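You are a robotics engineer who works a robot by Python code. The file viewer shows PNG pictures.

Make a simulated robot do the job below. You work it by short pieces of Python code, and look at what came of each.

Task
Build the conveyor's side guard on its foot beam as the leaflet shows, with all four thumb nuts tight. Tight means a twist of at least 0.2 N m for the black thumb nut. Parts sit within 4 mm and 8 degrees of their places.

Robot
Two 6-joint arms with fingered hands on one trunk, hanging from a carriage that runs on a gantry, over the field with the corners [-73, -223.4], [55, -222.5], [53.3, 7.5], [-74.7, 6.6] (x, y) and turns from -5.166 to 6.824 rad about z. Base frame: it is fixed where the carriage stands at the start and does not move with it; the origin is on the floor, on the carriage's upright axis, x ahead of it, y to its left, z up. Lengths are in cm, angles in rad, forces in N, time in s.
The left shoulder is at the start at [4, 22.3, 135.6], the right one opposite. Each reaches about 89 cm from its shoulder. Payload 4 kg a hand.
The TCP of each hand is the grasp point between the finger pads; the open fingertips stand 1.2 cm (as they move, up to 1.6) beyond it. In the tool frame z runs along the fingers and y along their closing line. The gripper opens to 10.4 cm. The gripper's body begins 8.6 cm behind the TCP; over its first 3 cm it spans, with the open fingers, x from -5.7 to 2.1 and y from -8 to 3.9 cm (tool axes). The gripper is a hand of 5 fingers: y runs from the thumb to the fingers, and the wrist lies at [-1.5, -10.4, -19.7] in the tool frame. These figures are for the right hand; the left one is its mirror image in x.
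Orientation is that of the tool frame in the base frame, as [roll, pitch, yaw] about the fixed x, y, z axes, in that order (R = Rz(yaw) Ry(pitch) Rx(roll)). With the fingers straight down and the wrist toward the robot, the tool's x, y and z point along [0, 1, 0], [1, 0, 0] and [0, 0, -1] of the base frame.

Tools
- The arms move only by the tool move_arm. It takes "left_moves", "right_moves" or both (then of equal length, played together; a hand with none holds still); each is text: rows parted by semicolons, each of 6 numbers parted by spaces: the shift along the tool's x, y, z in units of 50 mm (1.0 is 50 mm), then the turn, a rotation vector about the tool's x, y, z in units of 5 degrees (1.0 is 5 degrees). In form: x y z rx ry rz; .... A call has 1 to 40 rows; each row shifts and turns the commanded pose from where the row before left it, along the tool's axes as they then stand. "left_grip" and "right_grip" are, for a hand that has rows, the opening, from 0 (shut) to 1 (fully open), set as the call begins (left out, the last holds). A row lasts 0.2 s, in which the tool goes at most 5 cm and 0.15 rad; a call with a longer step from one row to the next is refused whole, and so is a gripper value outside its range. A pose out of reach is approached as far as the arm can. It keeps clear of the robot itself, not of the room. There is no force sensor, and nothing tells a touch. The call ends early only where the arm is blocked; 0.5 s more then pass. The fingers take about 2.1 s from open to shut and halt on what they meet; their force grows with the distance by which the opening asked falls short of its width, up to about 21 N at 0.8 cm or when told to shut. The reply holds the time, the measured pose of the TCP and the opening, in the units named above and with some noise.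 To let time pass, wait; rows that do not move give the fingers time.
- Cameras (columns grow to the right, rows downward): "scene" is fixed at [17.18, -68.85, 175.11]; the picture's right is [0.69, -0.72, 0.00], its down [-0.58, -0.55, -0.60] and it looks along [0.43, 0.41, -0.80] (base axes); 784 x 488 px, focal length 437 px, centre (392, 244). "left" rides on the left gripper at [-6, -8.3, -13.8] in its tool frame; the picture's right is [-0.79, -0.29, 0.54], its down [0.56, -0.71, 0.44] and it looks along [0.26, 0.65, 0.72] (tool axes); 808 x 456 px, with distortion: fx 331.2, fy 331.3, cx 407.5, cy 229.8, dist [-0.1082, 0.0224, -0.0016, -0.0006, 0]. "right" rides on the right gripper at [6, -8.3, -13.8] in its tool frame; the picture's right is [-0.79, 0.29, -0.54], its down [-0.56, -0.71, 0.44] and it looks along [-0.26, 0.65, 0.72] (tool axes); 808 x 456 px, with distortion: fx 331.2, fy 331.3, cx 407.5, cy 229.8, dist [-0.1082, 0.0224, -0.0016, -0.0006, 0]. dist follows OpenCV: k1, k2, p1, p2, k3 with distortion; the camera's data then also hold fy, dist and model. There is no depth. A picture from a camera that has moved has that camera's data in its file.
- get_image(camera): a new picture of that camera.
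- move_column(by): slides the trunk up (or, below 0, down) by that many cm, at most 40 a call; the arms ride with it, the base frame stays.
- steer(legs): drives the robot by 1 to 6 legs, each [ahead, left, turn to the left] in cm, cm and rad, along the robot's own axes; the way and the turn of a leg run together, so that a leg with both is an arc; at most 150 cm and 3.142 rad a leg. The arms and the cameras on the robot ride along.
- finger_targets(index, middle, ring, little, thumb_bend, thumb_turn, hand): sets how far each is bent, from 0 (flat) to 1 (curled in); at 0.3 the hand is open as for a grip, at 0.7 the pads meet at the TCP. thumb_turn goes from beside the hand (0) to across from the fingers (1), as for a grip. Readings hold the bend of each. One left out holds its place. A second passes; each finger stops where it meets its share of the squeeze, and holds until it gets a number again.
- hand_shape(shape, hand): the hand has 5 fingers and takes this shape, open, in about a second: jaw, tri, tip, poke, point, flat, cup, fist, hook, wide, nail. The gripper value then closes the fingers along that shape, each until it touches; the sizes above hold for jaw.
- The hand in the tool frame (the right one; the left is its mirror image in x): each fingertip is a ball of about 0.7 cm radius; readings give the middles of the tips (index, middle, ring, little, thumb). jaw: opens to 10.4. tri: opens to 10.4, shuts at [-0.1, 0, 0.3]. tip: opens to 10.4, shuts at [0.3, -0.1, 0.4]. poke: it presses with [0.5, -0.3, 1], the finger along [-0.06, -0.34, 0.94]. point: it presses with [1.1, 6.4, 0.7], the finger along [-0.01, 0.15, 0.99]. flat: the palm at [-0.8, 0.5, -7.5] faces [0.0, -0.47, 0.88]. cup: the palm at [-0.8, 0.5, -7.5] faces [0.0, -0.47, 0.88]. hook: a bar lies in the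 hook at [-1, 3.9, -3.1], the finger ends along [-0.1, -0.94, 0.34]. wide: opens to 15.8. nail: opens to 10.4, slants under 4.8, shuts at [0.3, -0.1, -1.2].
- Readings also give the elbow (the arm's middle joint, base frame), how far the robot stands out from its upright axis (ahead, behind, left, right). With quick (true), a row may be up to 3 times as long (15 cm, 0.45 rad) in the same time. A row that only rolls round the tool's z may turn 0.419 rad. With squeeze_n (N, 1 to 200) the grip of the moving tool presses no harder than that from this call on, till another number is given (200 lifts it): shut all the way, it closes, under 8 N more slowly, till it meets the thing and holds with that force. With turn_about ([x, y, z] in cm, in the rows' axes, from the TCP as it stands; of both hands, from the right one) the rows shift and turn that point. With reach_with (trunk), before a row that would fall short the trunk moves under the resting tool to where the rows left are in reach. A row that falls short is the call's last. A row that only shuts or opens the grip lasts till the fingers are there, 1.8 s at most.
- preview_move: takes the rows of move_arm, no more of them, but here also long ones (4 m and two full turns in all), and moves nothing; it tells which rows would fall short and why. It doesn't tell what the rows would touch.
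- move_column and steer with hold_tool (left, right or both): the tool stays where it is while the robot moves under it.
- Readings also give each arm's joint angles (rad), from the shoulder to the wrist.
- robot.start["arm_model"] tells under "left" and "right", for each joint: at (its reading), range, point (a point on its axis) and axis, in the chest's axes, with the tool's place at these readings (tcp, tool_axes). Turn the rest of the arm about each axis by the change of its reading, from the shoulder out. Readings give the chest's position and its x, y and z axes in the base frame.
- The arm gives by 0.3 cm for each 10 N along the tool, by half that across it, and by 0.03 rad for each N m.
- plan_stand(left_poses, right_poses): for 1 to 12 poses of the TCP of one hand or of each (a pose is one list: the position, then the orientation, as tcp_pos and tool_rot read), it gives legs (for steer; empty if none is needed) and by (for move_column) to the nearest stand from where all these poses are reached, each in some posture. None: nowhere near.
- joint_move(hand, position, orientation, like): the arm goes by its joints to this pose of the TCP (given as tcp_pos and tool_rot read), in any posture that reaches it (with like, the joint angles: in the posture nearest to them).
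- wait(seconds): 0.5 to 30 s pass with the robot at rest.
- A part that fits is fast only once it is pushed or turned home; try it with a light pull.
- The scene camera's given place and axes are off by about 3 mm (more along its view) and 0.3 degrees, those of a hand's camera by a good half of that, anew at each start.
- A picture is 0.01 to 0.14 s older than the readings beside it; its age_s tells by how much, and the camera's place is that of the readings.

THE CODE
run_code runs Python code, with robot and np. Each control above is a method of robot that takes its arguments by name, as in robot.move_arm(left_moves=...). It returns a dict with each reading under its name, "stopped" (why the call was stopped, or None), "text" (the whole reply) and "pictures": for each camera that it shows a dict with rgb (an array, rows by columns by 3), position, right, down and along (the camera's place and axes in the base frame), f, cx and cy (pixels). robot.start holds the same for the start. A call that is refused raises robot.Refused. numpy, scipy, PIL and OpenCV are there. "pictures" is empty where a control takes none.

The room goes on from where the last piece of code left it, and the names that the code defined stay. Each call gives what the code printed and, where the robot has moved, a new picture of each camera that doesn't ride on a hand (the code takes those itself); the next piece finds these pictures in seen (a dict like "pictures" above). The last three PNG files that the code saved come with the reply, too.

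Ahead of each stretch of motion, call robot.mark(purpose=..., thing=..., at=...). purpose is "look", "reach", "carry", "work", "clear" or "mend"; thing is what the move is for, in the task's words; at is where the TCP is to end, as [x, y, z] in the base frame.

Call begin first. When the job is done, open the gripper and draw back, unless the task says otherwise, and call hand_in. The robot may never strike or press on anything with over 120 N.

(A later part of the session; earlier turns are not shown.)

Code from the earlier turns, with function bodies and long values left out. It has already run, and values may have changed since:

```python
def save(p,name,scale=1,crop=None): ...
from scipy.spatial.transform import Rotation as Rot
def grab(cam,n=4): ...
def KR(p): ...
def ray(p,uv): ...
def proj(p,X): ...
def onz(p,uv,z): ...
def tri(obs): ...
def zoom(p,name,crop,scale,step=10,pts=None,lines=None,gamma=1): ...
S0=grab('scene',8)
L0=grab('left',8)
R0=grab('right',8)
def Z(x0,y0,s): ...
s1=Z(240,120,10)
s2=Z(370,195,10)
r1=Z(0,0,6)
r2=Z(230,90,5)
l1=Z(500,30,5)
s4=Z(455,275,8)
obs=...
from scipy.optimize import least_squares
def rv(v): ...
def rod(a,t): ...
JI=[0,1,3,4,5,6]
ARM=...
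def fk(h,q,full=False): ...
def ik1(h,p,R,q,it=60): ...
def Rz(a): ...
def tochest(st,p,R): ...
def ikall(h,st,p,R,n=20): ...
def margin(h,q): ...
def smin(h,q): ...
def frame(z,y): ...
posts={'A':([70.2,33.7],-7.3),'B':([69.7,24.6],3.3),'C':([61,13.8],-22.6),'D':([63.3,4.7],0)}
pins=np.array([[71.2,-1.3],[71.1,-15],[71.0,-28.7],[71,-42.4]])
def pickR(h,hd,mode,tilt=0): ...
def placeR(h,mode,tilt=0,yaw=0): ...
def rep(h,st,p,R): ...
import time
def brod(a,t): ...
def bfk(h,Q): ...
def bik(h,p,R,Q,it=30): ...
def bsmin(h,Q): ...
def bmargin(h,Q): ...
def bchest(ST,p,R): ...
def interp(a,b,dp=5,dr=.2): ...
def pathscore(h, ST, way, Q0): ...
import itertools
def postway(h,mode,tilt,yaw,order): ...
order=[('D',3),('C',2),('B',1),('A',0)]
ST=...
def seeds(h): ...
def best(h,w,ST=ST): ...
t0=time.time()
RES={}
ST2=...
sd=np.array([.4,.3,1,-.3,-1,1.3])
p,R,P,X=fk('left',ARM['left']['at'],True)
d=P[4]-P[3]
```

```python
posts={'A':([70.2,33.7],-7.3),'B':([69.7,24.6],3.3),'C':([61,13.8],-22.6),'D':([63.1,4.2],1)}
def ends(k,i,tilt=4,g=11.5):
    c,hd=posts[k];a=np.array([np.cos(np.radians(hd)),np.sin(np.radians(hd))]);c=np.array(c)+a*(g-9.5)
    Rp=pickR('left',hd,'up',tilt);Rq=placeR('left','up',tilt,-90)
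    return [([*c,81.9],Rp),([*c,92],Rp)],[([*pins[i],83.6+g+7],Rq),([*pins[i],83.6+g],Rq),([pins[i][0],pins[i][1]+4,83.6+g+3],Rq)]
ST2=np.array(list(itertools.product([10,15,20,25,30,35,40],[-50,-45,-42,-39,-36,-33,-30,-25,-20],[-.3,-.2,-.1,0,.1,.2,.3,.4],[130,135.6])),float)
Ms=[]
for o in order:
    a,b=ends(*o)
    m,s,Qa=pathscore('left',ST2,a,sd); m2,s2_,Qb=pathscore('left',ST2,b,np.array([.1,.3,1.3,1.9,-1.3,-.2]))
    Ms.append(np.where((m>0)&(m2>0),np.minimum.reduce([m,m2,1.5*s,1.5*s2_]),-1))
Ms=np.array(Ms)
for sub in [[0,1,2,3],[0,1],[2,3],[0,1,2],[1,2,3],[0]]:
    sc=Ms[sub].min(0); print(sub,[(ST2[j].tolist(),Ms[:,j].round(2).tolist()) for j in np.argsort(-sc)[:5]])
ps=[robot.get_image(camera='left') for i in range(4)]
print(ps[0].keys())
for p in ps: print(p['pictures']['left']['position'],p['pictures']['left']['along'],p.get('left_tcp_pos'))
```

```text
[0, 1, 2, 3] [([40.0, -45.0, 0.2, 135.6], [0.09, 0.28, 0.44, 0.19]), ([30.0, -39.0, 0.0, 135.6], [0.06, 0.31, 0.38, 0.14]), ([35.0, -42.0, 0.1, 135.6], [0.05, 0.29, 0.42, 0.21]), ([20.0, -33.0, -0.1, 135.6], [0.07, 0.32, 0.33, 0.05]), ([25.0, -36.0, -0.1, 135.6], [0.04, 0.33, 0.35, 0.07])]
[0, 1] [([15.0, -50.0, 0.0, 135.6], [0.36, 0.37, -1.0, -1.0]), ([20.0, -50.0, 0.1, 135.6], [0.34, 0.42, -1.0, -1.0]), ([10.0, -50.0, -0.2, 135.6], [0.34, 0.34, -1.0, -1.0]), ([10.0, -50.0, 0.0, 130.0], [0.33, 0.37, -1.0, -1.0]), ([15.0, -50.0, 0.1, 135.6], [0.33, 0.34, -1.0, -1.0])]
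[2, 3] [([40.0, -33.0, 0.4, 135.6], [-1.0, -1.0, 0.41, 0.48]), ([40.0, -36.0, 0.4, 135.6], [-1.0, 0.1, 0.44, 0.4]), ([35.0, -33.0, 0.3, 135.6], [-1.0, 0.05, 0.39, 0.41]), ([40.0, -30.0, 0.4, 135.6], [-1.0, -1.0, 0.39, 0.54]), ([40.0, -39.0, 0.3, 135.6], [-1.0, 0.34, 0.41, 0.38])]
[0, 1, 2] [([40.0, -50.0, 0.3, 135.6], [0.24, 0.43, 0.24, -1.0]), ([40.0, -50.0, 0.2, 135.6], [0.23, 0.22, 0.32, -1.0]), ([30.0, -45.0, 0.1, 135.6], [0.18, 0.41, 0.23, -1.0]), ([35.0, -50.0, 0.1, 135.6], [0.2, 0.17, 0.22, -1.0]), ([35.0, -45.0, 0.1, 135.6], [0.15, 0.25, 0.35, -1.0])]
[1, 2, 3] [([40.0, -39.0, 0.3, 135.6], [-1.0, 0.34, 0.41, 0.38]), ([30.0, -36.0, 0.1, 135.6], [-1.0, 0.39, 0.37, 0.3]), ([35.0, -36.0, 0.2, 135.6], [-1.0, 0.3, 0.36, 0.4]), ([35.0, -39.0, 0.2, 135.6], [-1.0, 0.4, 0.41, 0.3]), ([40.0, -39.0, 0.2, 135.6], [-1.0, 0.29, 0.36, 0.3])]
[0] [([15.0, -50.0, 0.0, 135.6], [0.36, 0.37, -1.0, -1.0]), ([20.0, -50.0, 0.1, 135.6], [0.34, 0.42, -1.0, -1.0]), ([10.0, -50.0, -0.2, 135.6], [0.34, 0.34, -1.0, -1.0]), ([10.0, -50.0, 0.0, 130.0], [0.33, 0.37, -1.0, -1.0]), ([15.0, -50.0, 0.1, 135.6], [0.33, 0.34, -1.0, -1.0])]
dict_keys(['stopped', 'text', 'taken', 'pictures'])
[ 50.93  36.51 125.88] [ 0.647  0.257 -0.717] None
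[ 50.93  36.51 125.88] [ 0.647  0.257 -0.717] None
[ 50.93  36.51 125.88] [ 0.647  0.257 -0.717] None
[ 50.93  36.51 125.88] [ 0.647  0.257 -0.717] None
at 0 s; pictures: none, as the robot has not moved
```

```python
from scipy.ndimage import gaussian_filter1d
CMD={};LAST={'r':robot.start}
def mpose(h,r=None):
    r=r or LAST['r']; return np.array(r[h+'_tcp_pos'],float),Rot.from_euler('xyz',r[h+'_tool_rot']).as_matrix()
def stand(r=None):
    r=r or LAST['r']; c=r['chest position'];a=r['chest axes'][0]; return np.array([c[0],c[1],np.arctan2(a[1],a[0]),c[2]])
def qnow(h): return np.array(LAST['r'][h+'_joint angles'])[JI]
def wfk(h,q,st=None):
    st=stand() if st is None else np.array(st,float); p,R=fk(h,q); return Rz(st[2])@p+st[[0,1,3]],Rz(st[2])@R
def wik(h,p,R,q0=None,st=None):
    return ik1(h,*tochest(stand() if st is None else st,p,R),qnow(h) if q0 is None else q0)
def show(r,hs=('left','right')):
    LAST['r']=r; print('t',r['clock'],'stopped',r['stopped'],'stand',stand().round(3))
    for h in hs:
        p,R=mpose(h); s=''
        if h in CMD: s='err %s rot %s'%((p-CMD[h][0]).round(2),np.degrees(Rot.from_matrix(R@CMD[h][1].T).as_rotvec()).round(1))
        print(' ',h,p,r[h+'_tool_rot'],'gap',r[h+'_finger_gap'],s,'q',qnow(h).round(2))
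def sync(h=None):
    for k in ([h] if h else ['left','right']): CMD[k]=mpose(k)
def dense(way):
    out=[way[0]]
    for a,b in zip(way[:-1],way[1:]): out+=interp(a,b,.25,.0075)
    return out
def jpath(h,a,b,qa,qb,st=None):
    # poses along a straight line in joint space, ends matched to a and b
    n=30;out=[]
    fa=wfk(h,qa,st);fb=wfk(h,qb,st)
    for t in np.linspace(0,1,n+1)[1:]:
        p,R=wfk(h,qa+(qb-qa)*t,st); out.append((p+(1-t)*(a[0]-fa[0])+t*(np.array(b[0])-fb[0]),R))
    out[-1]=(np.array(b[0],float),b[1]); return out
def sample(way,v=4.,w=.12,n=None,blend=2.,ramp=2.):
    D=dense([(np.array(p,float),R) for p,R in way])
    if len(D)<2: return [D[0]]*(n or 1)
    P=np.array([d[0] for d in D]);Q=Rot.from_matrix([d[1] for d in D]).as_quat()
    for i in range(1,len(Q)):
        if Q[i]@Q[i-1]<0: Q[i]*=-1
    if blend and len(way)>2:
        X=np.c_[P,Q];m=len(X)-1;Xp=np.r_[2*X[0]-X[:0:-1],X,2*X[-1]-X[-2::-1]]
        X=gaussian_filter1d(Xp,min(blend/.25/2,m/6),axis=0)[m:2*m+1];P=X[:,:3];Q=X[:,3:]
    RR=Rot.from_quat(Q)
    ds=np.maximum(np.linalg.norm(np.diff(P,axis=0),axis=1)/v,(RR[1:]*RR[:-1].inv()).magnitude()/w)+1e-9
    s=np.r_[0,np.cumsum(ds)]
    if n is None: n=max(1,int(np.ceil(s[-1]+min(ramp,s[-1]))))
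    k=np.arange(n)+.5; vel=np.minimum(1,np.minimum(k,n-k)/max(ramp,1e-6)); u=np.cumsum(vel)/vel.sum()*s[-1]
    from scipy.spatial.transform import Slerp
    u=np.clip(u,0,s[-1]);Rs=Slerp(s,RR)(u).as_matrix()
    return [(np.array([np.interp(t,s,P[:,j]) for j in range(3)]),Rs[i]) for i,t in enumerate(u)]
def torows(start,poses):
    p,R=start;rows=[]
    for pn,Rn in poses:
        rows.append(np.r_[R.T@(pn-p)/5,np.degrees(Rot.from_matrix(R.T@Rn).as_rotvec())/5]);p,R=pn,Rn
    return '; '.join(' '.join('%.5f'%x for x in r) for r in rows)
def check(h,poses,st=None,q=None):
    q=qnow(h) if q is None else q;m=9;s=9;dq=0
    for p,R in poses:
        q2,ok=wik(h,p,R,q,st)
        if not ok: return False,'fail at %s %s'%(p.round(1),q2.round(2)),q2
        dq=max(dq,np.abs(q2-q).max());q=q2;m=min(m,margin(h,q));s=min(s,smin(h,q))
    return True,'n %d margin %.2f smin %.2f dq %.2f q %s'%(len(poses),m,s,dq,q.round(2)),q
def go(left=None,right=None,lg=None,rg=None,v=4.,w=.12,blend=2.,ramp=2.,dry=False,hold=0,**kw):
    W={h:[CMD[h]]+list(x) for h,x in (('left',left),('right',right)) if x is not None}
    n=max(len(sample(x,v,w,None,blend,ramp)) for x in W.values())
    PS={h:sample(x,v,w,n,blend,ramp) for h,x in W.items()}
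    for h in PS:
        PS[h]+=[PS[h][-1]]*hold
        ok,msg,q=check(h,PS[h])
        if dry or not ok: print(h,msg)
        if not ok and not dry: raise Exception('not reachable')
    if dry: return PS
    n+=hold
    for i in range(0,n,40):
        a=dict(kw)
        for h in PS: a[h+'_moves']=torows(CMD[h],PS[h][i:i+40])
        if lg is not None: a['left_grip']=lg
        if rg is not None: a['right_grip']=rg
        r=robot.move_arm(**a)
        for h in PS: CMD[h]=PS[h][i:i+40][-1]
        if r['stopped']: print(r['text']);break
    show(r,list(PS)); return r
robot.mark(purpose='reach',thing='first post',at=[81,-1.5,112])
r=robot.steer(legs=[[22,-44,0]]); show(r); sync(); print(r['text'][:300])
L1=grab('left');R1=grab('right');save(L1,'l.png',2);save(R1,'r.png',2)
```

```text
t 3.1 stopped None stand [ 22.19  -43.51   -0.002 135.64 ]
  left [ 81.59  -1.17 112.01] [-3.141, 0.0, 1.568] gap 10.37  q [ 0.61  0.49  1.72  0.49 -1.67  0.07]
  right [ 63.72 -78.45 112.83] [-3.138, 0.002, 1.571] gap 10.35  q [ 0.01  1.02  2.51  0.75 -1.57  0.75]
clock: 3.1
left_tcp_pos: [81.59, -1.17, 112.01]
left_tool_rot: [-3.141, 0.0, 1.568]
left_finger_gap: 10.37
left_shape: jaw
left_bend: [0.3, 0.3, 0.3, 0.3, 0.3, 0.98]
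left_fingertips: [[-1.06, 5.79, 0.25], [0.94, 5.96, 0.46], [3.1, 5.93, 0.02], [5.5, 5.47, -1.85], [0.0, -5.92, 0.17]]
left_joint angle
at 3 s; pictures: scene, l.png, r.png
```

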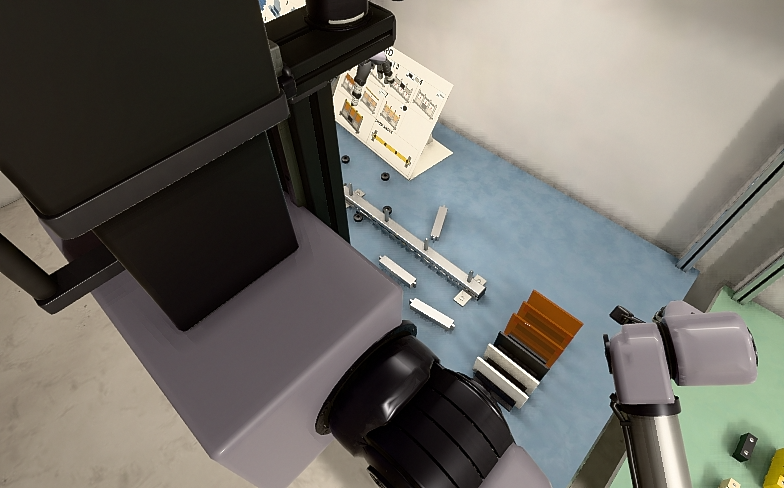

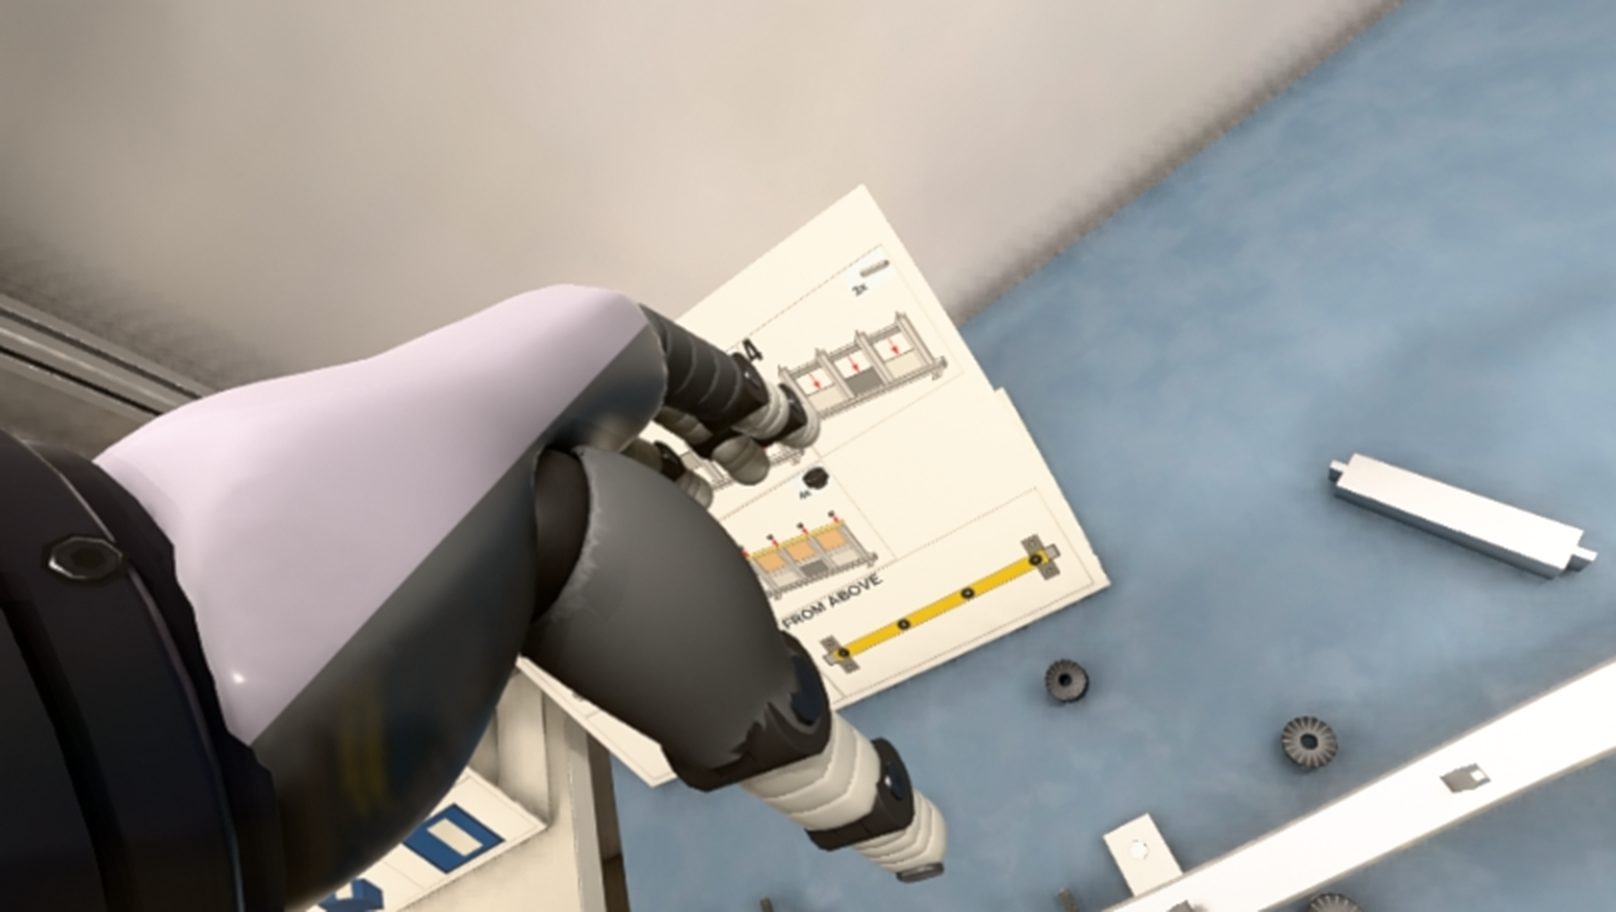

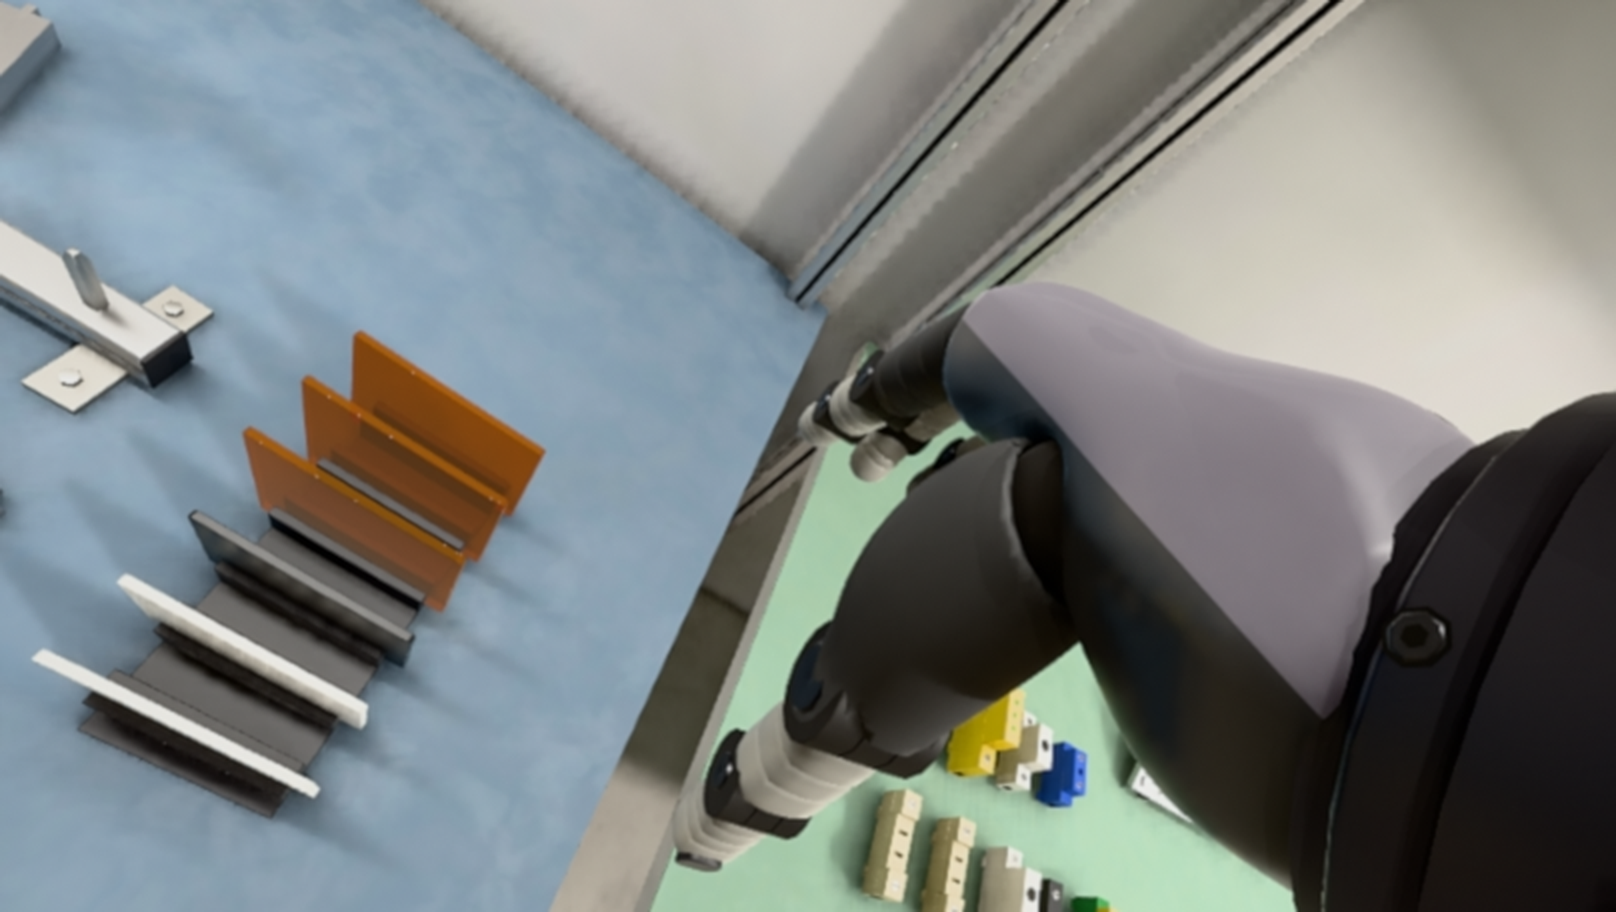

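```python
zoom(L1,'l.png',(500,210,808,456),5,10)
zoom(R1,'r1.png',(0,100,130,220),10,10)
zoom(R1,'r2.png',(0,150,290,420),5,10)
```

```text
at 3 s; pictures: l.png, r1.png, r2.png
```

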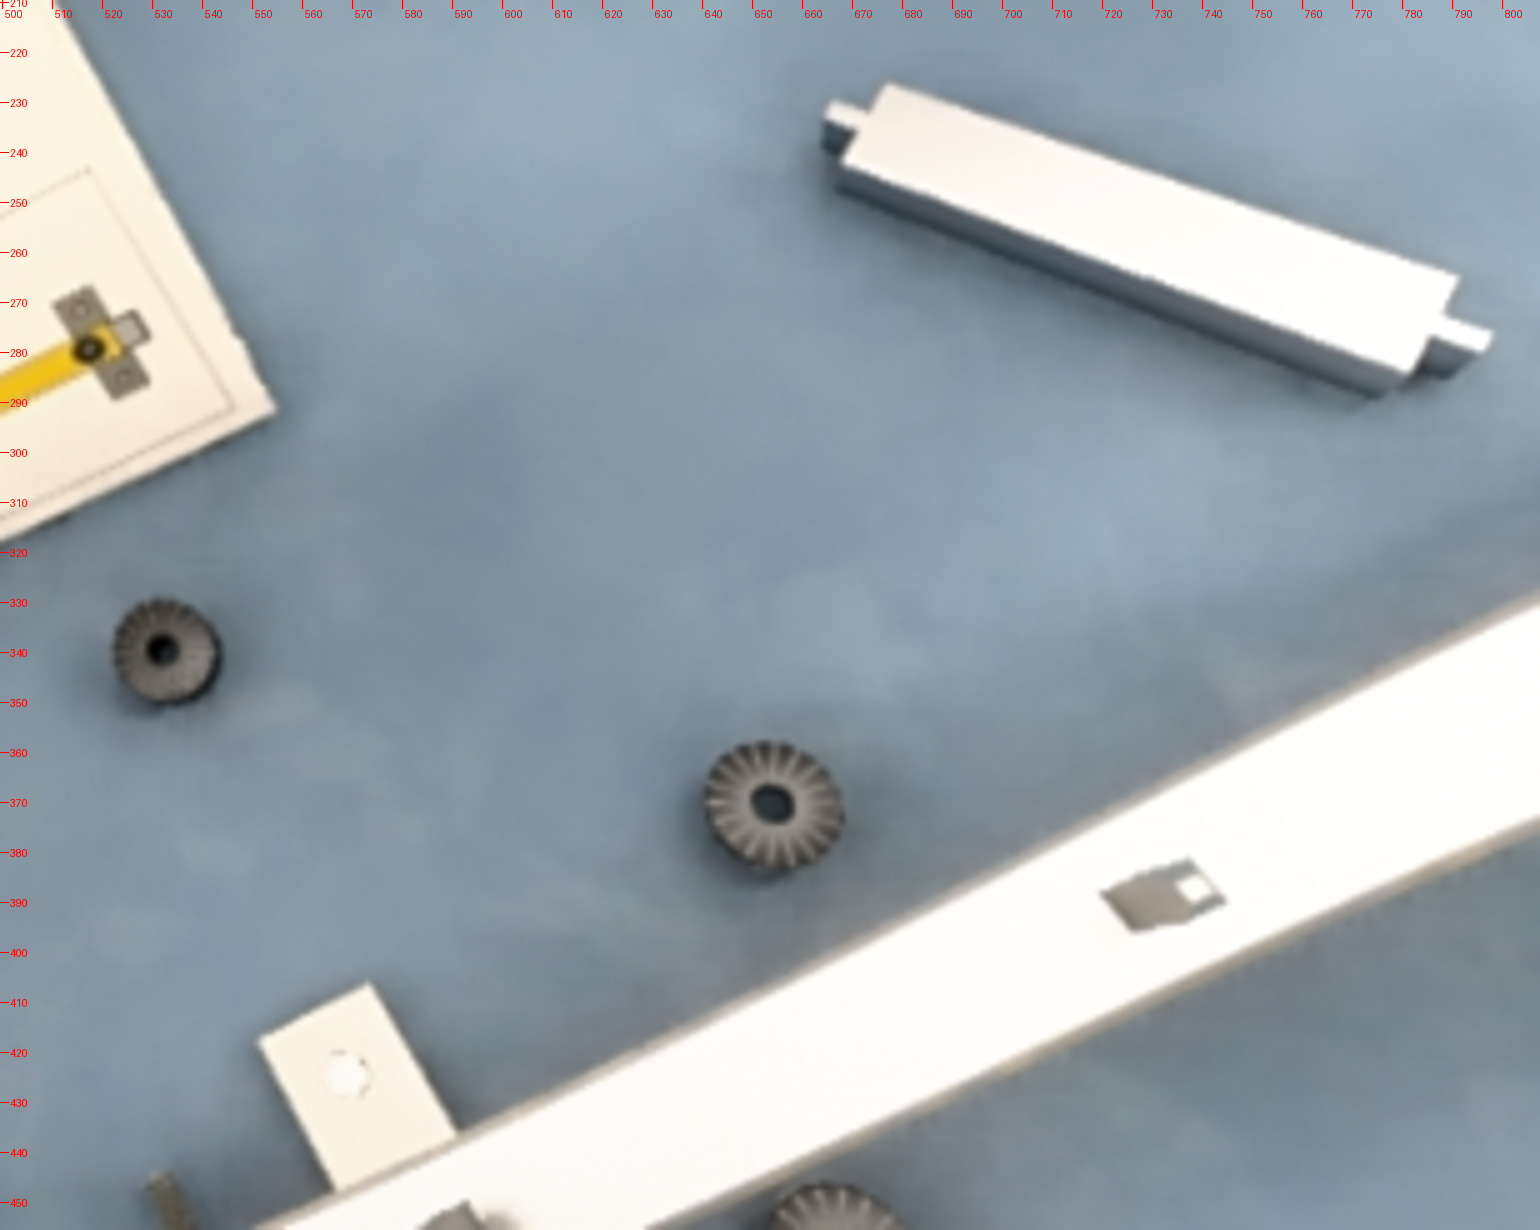

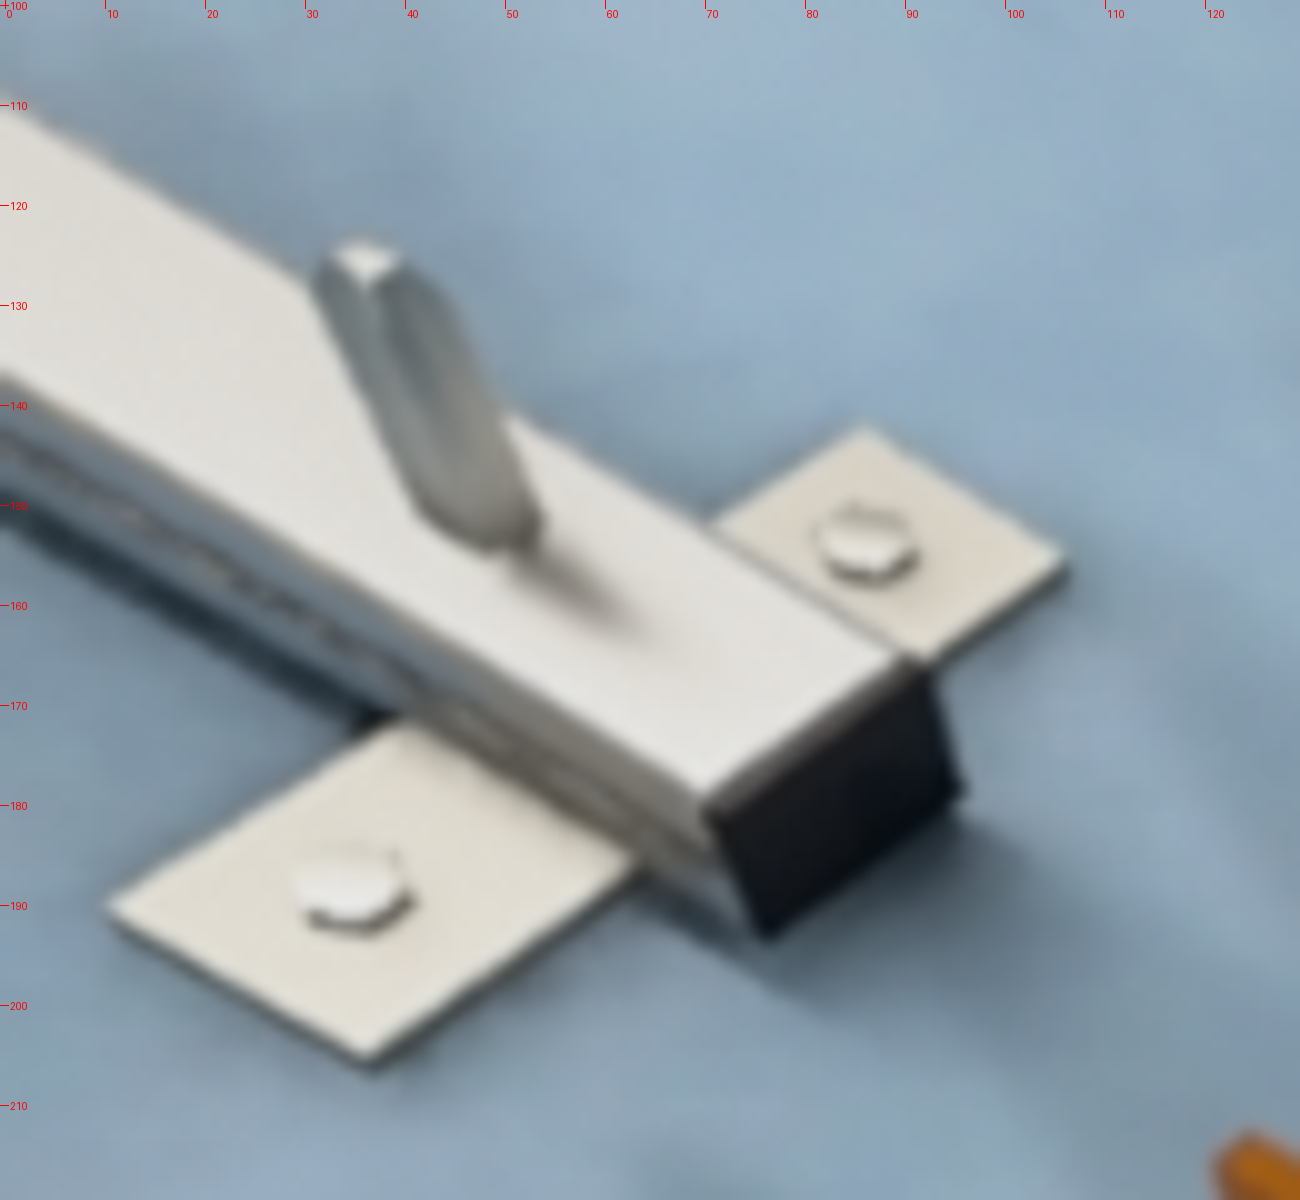

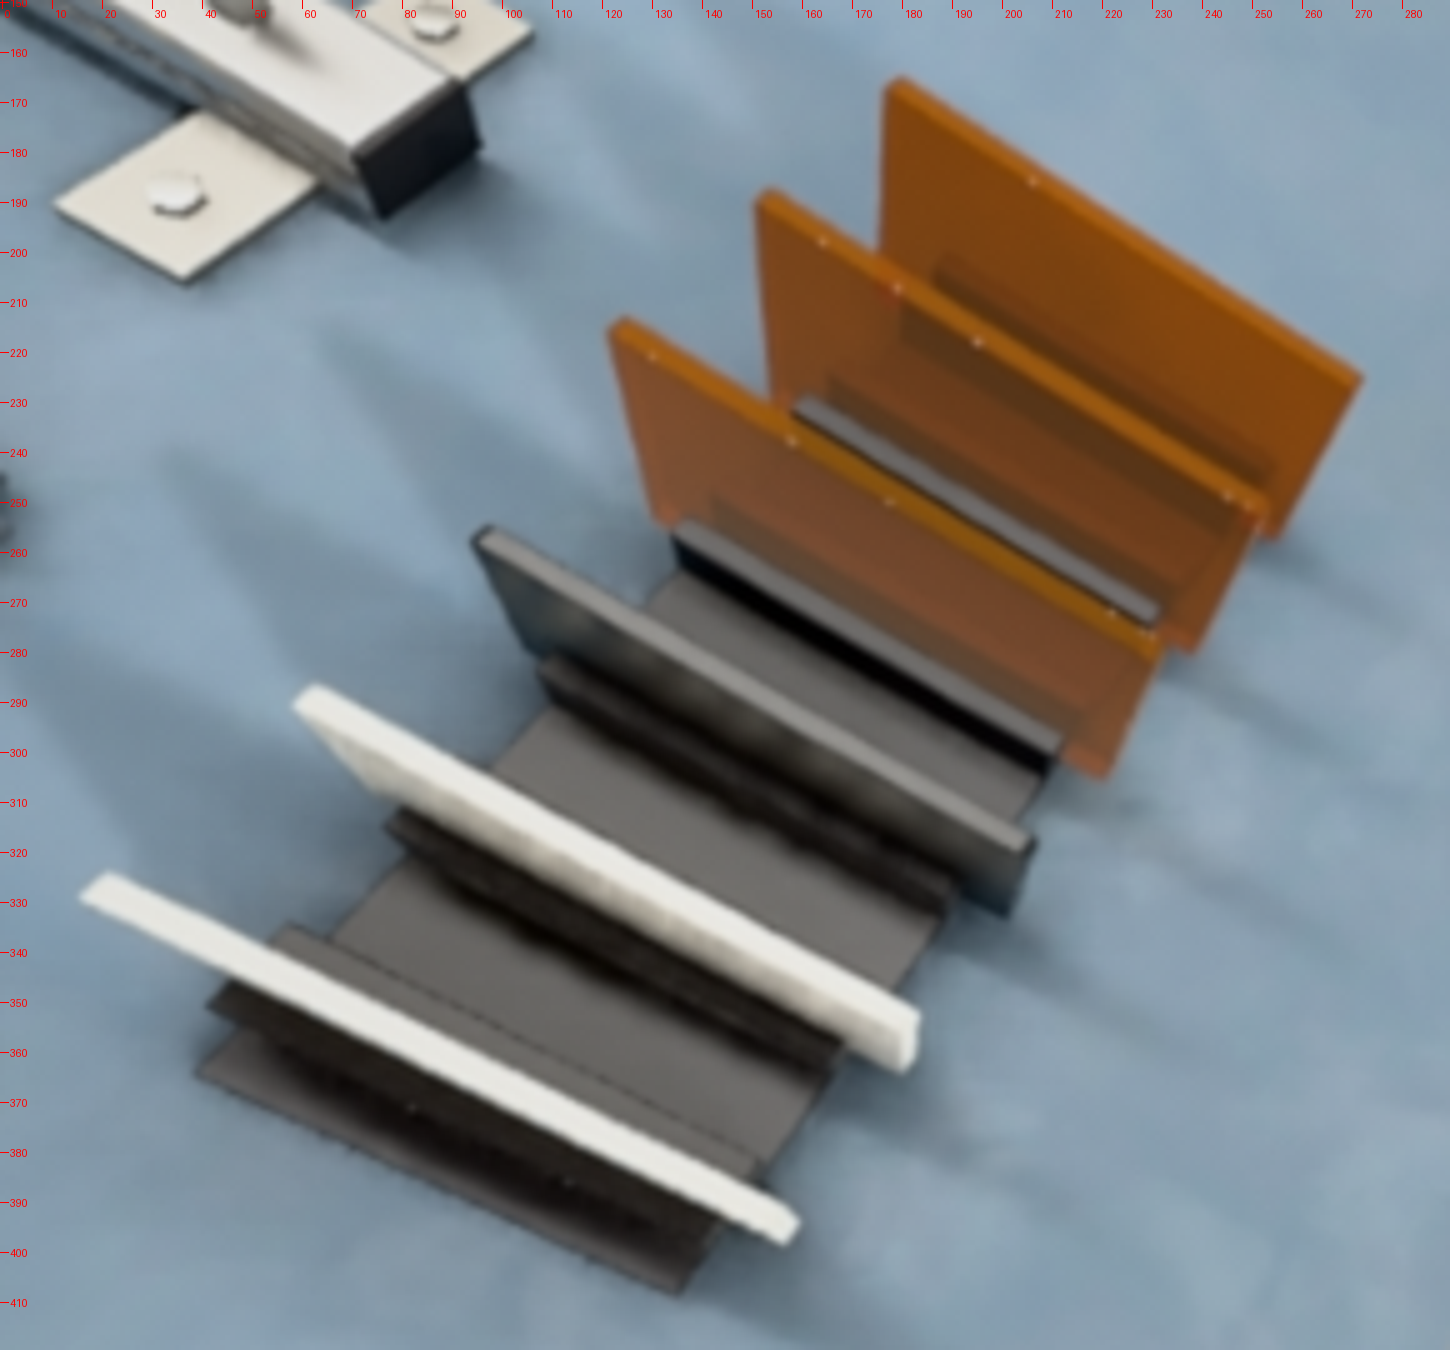

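```python
V={'S0':('scene',S0),'L0':('left',L0),'R0':('right',R0),'L1':('left',L1),'R1':('right',R1)}
nm={id(S0):'S0',id(L0):'L0',id(R0):'R0'}
OB={k:{nm[id(p)]:uv for p,uv in o} for k,o in obs.items()}
for k in ['p1base','p2base','p3base','p4base','postD_tip','leafL']: OB.pop(k)
OB['footFLc']={'S0':s1(1005,920),'R0':r1(1015,660)}
def add(view,f,**kw):
    for k,xy in kw.items(): OB.setdefault(k,{})[view]=f(*xy)
la=Z(500,210,5);ra=Z(0,100,10);rb=Z(0,150,5)
add('L1',la,nutB=(163,650),nutD=(772,803),p2tip=(1193,888),boltBL=(348,1075),footBLc=(258,1041),footBL2=(371,982),leafR=(277,408),r3a=(888,82),r3b=(841,162),r3c=(1459,276),r3d=(1408,374))
add('L0',l1,footBL2=(1285,270),leafR=(1048,-4))
OB['leafR']['L0']=Z(380,0,5)(1646,136)
add('S0',s1,footBL2=(1255,738),footFL2=(937,868))
add('R0',r1,footBL2=(1264,497),footFL2=(913,596))
add('R1',ra,p4tip=(366,260),boltFR=(350,885),boltBR=(866,540),footFR1=(103,906),footFR2=(368,1060),footBR1=(865,424),footBR2=(1067,555),endF=(703,805),endB=(925,662))
add('S0',s2,p4tip=(1015,764),boltBR=(1090,860),footFR1=(836,1040),footFR2=(928,1112),footBR1=(1077,792),footBR2=(1167,858),endF=(1085,1003),endB=(1158,928),r3a=(777,135),r3b=(697,118),r3c=(690,420),r3d=(608,402))
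add('R0',r2,footFR1=(762,817),footFR2=(829,860),endF=(940,783),endB=(961,727),r3a=(571,152),r3b=(519,139),r3c=(573,363),r3d=(513,350))
add('R1',rb,g1L=(93,885),g1R=(793,1234),g2L=(305,694),g2R=(912,1025),bL=(481,533),bR=(1030,846),a1L=(616,323),a1R=(1160,652),a2L=(762,194),a2R=(1263,510),a3L=(893,81),a3R=(1359,384),rackFL=(195,1072),rackFR=(680,1292))
add('S0',s4,g1L=(183,657),g1R=(588,985),g2L=(272,551),g2R=(676,866),bL=(361,453),bR=(757,754),a1L=(470,308),a1R=(866,600),a2L=(552,212),a2R=(946,494),a3L=(631,120),a3R=(1024,396),rackFL=(135,837),rackFR=(438,1091))
OFF={c:np.zeros(6) for c in ['scene','left','right']}
def cor(cam,p,off=None,vo=None):
    off=OFF[cam] if off is None else off
    if vo is not None: off=off+vo
    K,Rm,d=KR(p);q=dict(p);q['position']=np.array(p['position'])+Rm.T@off[:3];R2=rv(off[3:])@Rm
    q['right'],q['down'],q['along']=R2;return q
SAMEZ=[['nutA','nutB','nutC','nutD'],['p1tip','p2tip','p3tip','p4tip'],['boltFL','boltBL','boltFR','boltBR'],['footFLc','footFL2','footBLc','footBL2','footFR1','footFR2','footBR1','footBR2'],['cap2','cap3','cap4'],['postA_tl','postA_bl','postB_tl','postB_bl','postC_tl','postC_bl','postD_tl'],['r3a','r3b','r3c','r3d'],['g1L','g1R','g2L','g2R','bL','bR'],['a1L','a1R','a2L','a2R','a3L','a3R'],['endF','endB'],['rackFL','rackFR']]
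PT={};VO={}
def ba(verbose=True):
    names=[k for k in OB if len(OB[k])>1];ix={k:i for i,k in enumerate(names)};vs=list(V);cams=list(OFF)
    X0=np.array([PT[k] if k in PT else tri([(V[v][1],uv) for v,uv in OB[k].items()])[0] for k in names])
    per={v:([ix[k] for k in names if v in OB[k]],np.array([OB[k][v] for k in names if v in OB[k]])) for v in vs}
    vs=[v for v in vs if len(per[v][0])]
    def un(x): return x[:18].reshape(3,6),x[18:18+6*len(vs)].reshape(-1,6),x[18+6*len(vs):].reshape(-1,3)
    def res(x,det=False):
        O,W,X=un(x);r=[];D={}
        for j,v in enumerate(vs):
            c,p=V[v];e=np.atleast_2d(proj(cor(c,p,O[cams.index(c)],W[j]),X[per[v][0]]))-per[v][1];r.append(e.ravel()/.4);D[v]=e
            r.append(W[j]/([.025]*3+[.0008]*3))
        for j,c in enumerate(cams): r.append(O[j]/(np.array([.3,.3,.5,.005,.005,.005])*(1 if c=='scene' else .6)))
        for g in SAMEZ:
            z=X[[ix[k] for k in g if k in ix],2]
            if len(z): r.append((z-z.mean())/.03)
        if all('p%dtip'%i in ix for i in (1,2,3,4)):
            r.append(np.diff(X[[ix['p%dtip'%i] for i in (1,2,3,4)],:2],2,axis=0).ravel()/.02)
        return D if det else np.concatenate(r)
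    s=least_squares(res,np.r_[np.concatenate([OFF[c] for c in cams]),np.zeros(6*len(vs)),X0.ravel()],loss='soft_l1',f_scale=1.5,x_scale='jac',max_nfev=30)
    O,W,X=un(s.x)
    for j,c in enumerate(cams): OFF[c]=O[j]; print(c,O[j][:3],np.degrees(O[j][3:]))
    for j,v in enumerate(vs): VO[v]=W[j]
    for k in names: PT[k]=X[ix[k]]
    D=res(s.x,True)
    for v in vs:
        e=np.linalg.norm(D[v],axis=1); print(v,'rms %.2f'%np.sqrt((e**2).mean()),[(names[per[v][0][i]],round(float(e[i]),1)) for i in np.where(e>.9)[0]])
    if verbose:
        for k in names: print(k,PT[k].round(2),end='; ')
ba()
```

```text
scene [-0.012 -0.002  0.446] [ 0.037 -0.127  0.057]
left [ 0.105  0.09  -0.127] [ 0.062 -0.078 -0.268]
right [ 0.014 -0.002 -0.162] [-0.157  0.104 -0.037]
S0 rms 0.93 [('cap3', 1.3), ('cap4', 2.2), ('p4tip', 1.0), ('endF', 0.9), ('endB', 1.0), ('g1L', 1.1), ('g1R', 3.0), ('g2R', 1.1), ('a1L', 2.5), ('a2L', 2.3), ('a3L', 2.1)]
L0 rms 0.20 []
R0 rms 0.43 [('r3a', 1.2)]
L1 rms 0.23 []
R1 rms 0.29 []
nutA [81.9  13.   81.61]; nutB [85.03 -1.29 81.61]; nutC [68.23 -7.15 81.62]; nutD [ 75.78 -11.09  81.61]; p1tip [71.25 -1.2  87.98]; p2tip [ 71.44 -15.13  87.97]; p3tip [ 71.64 -29.07  87.95]; boltFL [67.93 -0.18 80.7 ]; boltBL [74.82 -0.15 80.71]; boltFR [ 68.34 -44.06  80.69]; footFLc [66.51 -1.64 80.34]; footBLc [76.27  1.43 80.34]; leafR [89.43 -7.09 80.39]; cap2 [ 52.1  -19.34  81.98]; cap3 [ 50.94 -33.01  81.98]; cap4 [ 49.74 -46.69  81.97]; postA_tip [81.84 32.18 81.4 ]; postB_tip [81.29 25.17 81.42]; postC_tip [71.67  9.33 81.37]; postA_tl [80.05 33.87 82.84]; postA_bl [61.12 36.31 82.85]; postB_tl [79.18 26.49 82.84]; postB_bl [60.11 25.41 82.84]; postC_tl [70.32 11.42 82.84]; postC_bl [52.68 18.69 82.84]; postD_tl [72.56  6.15 82.84]; footBL2 [76.32 -1.59 80.35]; r3a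 [ 87.68 -23.37  81.87]; r3b [ 86.67 -21.3   81.85]; r3c [ 78.09 -28.22  81.87]; r3d [ 77.02 -26.15  81.85]; footFL2 [66.39  1.27 80.34]; p4tip [ 71.84 -43.01  87.91]; boltBR [ 75.33 -43.98  80.7 ]; footFR1 [ 66.87 -42.59  80.34]; footFR2 [ 66.9  -45.6   80.33]; footBR1 [ 76.84 -42.44  80.34]; footBR2 [ 76.87 -45.4   80.34]; endF [ 70.37 -47.18  83.36]; endB [ 73.28 -47.26  83.35]; g1L [ 55.98 -56.77  86.39]; g1R [ 56.03 -69.86  86.38]; g2L [ 60.1  -56.72  86.38]; g2R [ 60.22 -69.42  86.38]; bL [ 64.18 -56.73  86.38]; bR [ 64.37 -69.24  86.38]; a1L [ 68.57 -56.27  88.53]; a1R [ 68.76 -69.15  88.53]; a2L [ 72.77 -56.22  88.53]; a2R [ 72.91 -69.08  88.53]; a3L [ 76.99 -56.17  88.53]; a3R [ 77.1  -69.08  88.53]; rackFL [ 54.03 -58.04  79.37]; rackFR [ 54.25 -68.21  79.36];
at 3 s; pictures: none, as the robot has not moved
```

```python
def CV(v): return cor(V[v][0],V[v][1],None,VO.get(v))
for k in ['g1L','g1R','g2L','g2R','bL','bR','a1L','a1R','a2L','a2R','a3L','a3R','rackFL','rackFR','cap2','cap3','cap4','p4tip','endF','endB']:
    X,e=tri([(CV(v),uv) for v,uv in OB[k].items()]); print(k,X.round(2),e,(proj(CV('S0'),PT[k])-OB[k]['S0']).round(1))
print({v:VO[v].round(3) for v in VO})
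S1=grab('scene')
zoom(S1,'s.png',(455,275,595,420),8,10,pts=[OB[k]['S0'] for k in OB if 'S0' in OB[k]])
zoom(R1,'r.png',(0,150,290,420),5,10,pts=[OB[k]['R1'] for k in OB if 'R1' in OB[k]])
```

```text
g1L [ 55.97 -56.95  86.9 ] [0.02, 0.02] [-1.   0.5]
g1R [ 56.06 -69.65  86.88] [0.28, 0.28] [1.2 2.8]
g2L [ 60.05 -56.86  86.8 ] [0.03, 0.03] [-0.7  0.4]
g2R [ 60.14 -69.4   86.96] [0.08, 0.08] [-0.2  1.1]
bL [ 64.07 -56.89  86.82] [0.0, 0.0] [-0.7  0.1]
bR [ 64.3  -69.25  86.65] [0.01, 0.01] [-0.2  0.2]
a1L [ 68.03 -56.9   89.98] [0.07, 0.07] [-2.4 -0.6]
a1R [ 68.67 -69.13  88.81] [0.07, 0.07] [0.1 0.6]
a2L [ 72.03 -56.86  90.05] [0.06, 0.06] [-2.2 -0.8]
a2R [ 72.8  -69.08  88.79] [0.04, 0.04] [-0.   0.3]
a3L [ 76.05 -56.82  90.08] [0.07, 0.07] [-1.8 -1.1]
a3R [ 77.26 -69.08  88.23] [0.04, 0.04] [ 0.1 -0.3]
rackFL [ 54.03 -58.17  79.78] [0.01, 0.01] [-0.7  0.2]
rackFR [ 54.25 -68.18  79.48] [0.07, 0.07] [0.2 0.5]
cap2 [ 52.2  -19.26  81.68] [0.05, 0.05] [-0.1 -0.4]
cap3 [ 51.16 -33.03  81.24] [0.07, 0.07] [-0.6 -1.2]
cap4 [ 49.93 -46.92  81.09] [0.12, 0.12] [-0.8 -2.1]
p4tip [ 71.83 -42.94  87.68] [0.1, 0.1] [ 0.5 -0.8]
endF [ 70.27 -47.18  83.41] [0.11, 0.16, 0.06] [ 0.8 -0.5]
endB [ 73.21 -47.21  83.34] [0.12, 0.16, 0.06] [ 1.  -0.3]
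{'S0': array([-0.004, -0.001,  0.001,  0.   , -0.001,  0.   ]), 'L0': array([ 0.005, -0.005,  0.001, -0.   , -0.   , -0.   ]), 'R0': array([ 0.011,  0.049, -0.017,  0.001,  0.   ,  0.001]), 'L1': array([ 0.   ,  0.006,  0.004,  0.   , -0.   , -0.   ]), 'R1': array([-0.01 , -0.04 ,  0.009, -0.003,  0.001, -0.001])}
at 3 s; pictures: s.png, r.png
```

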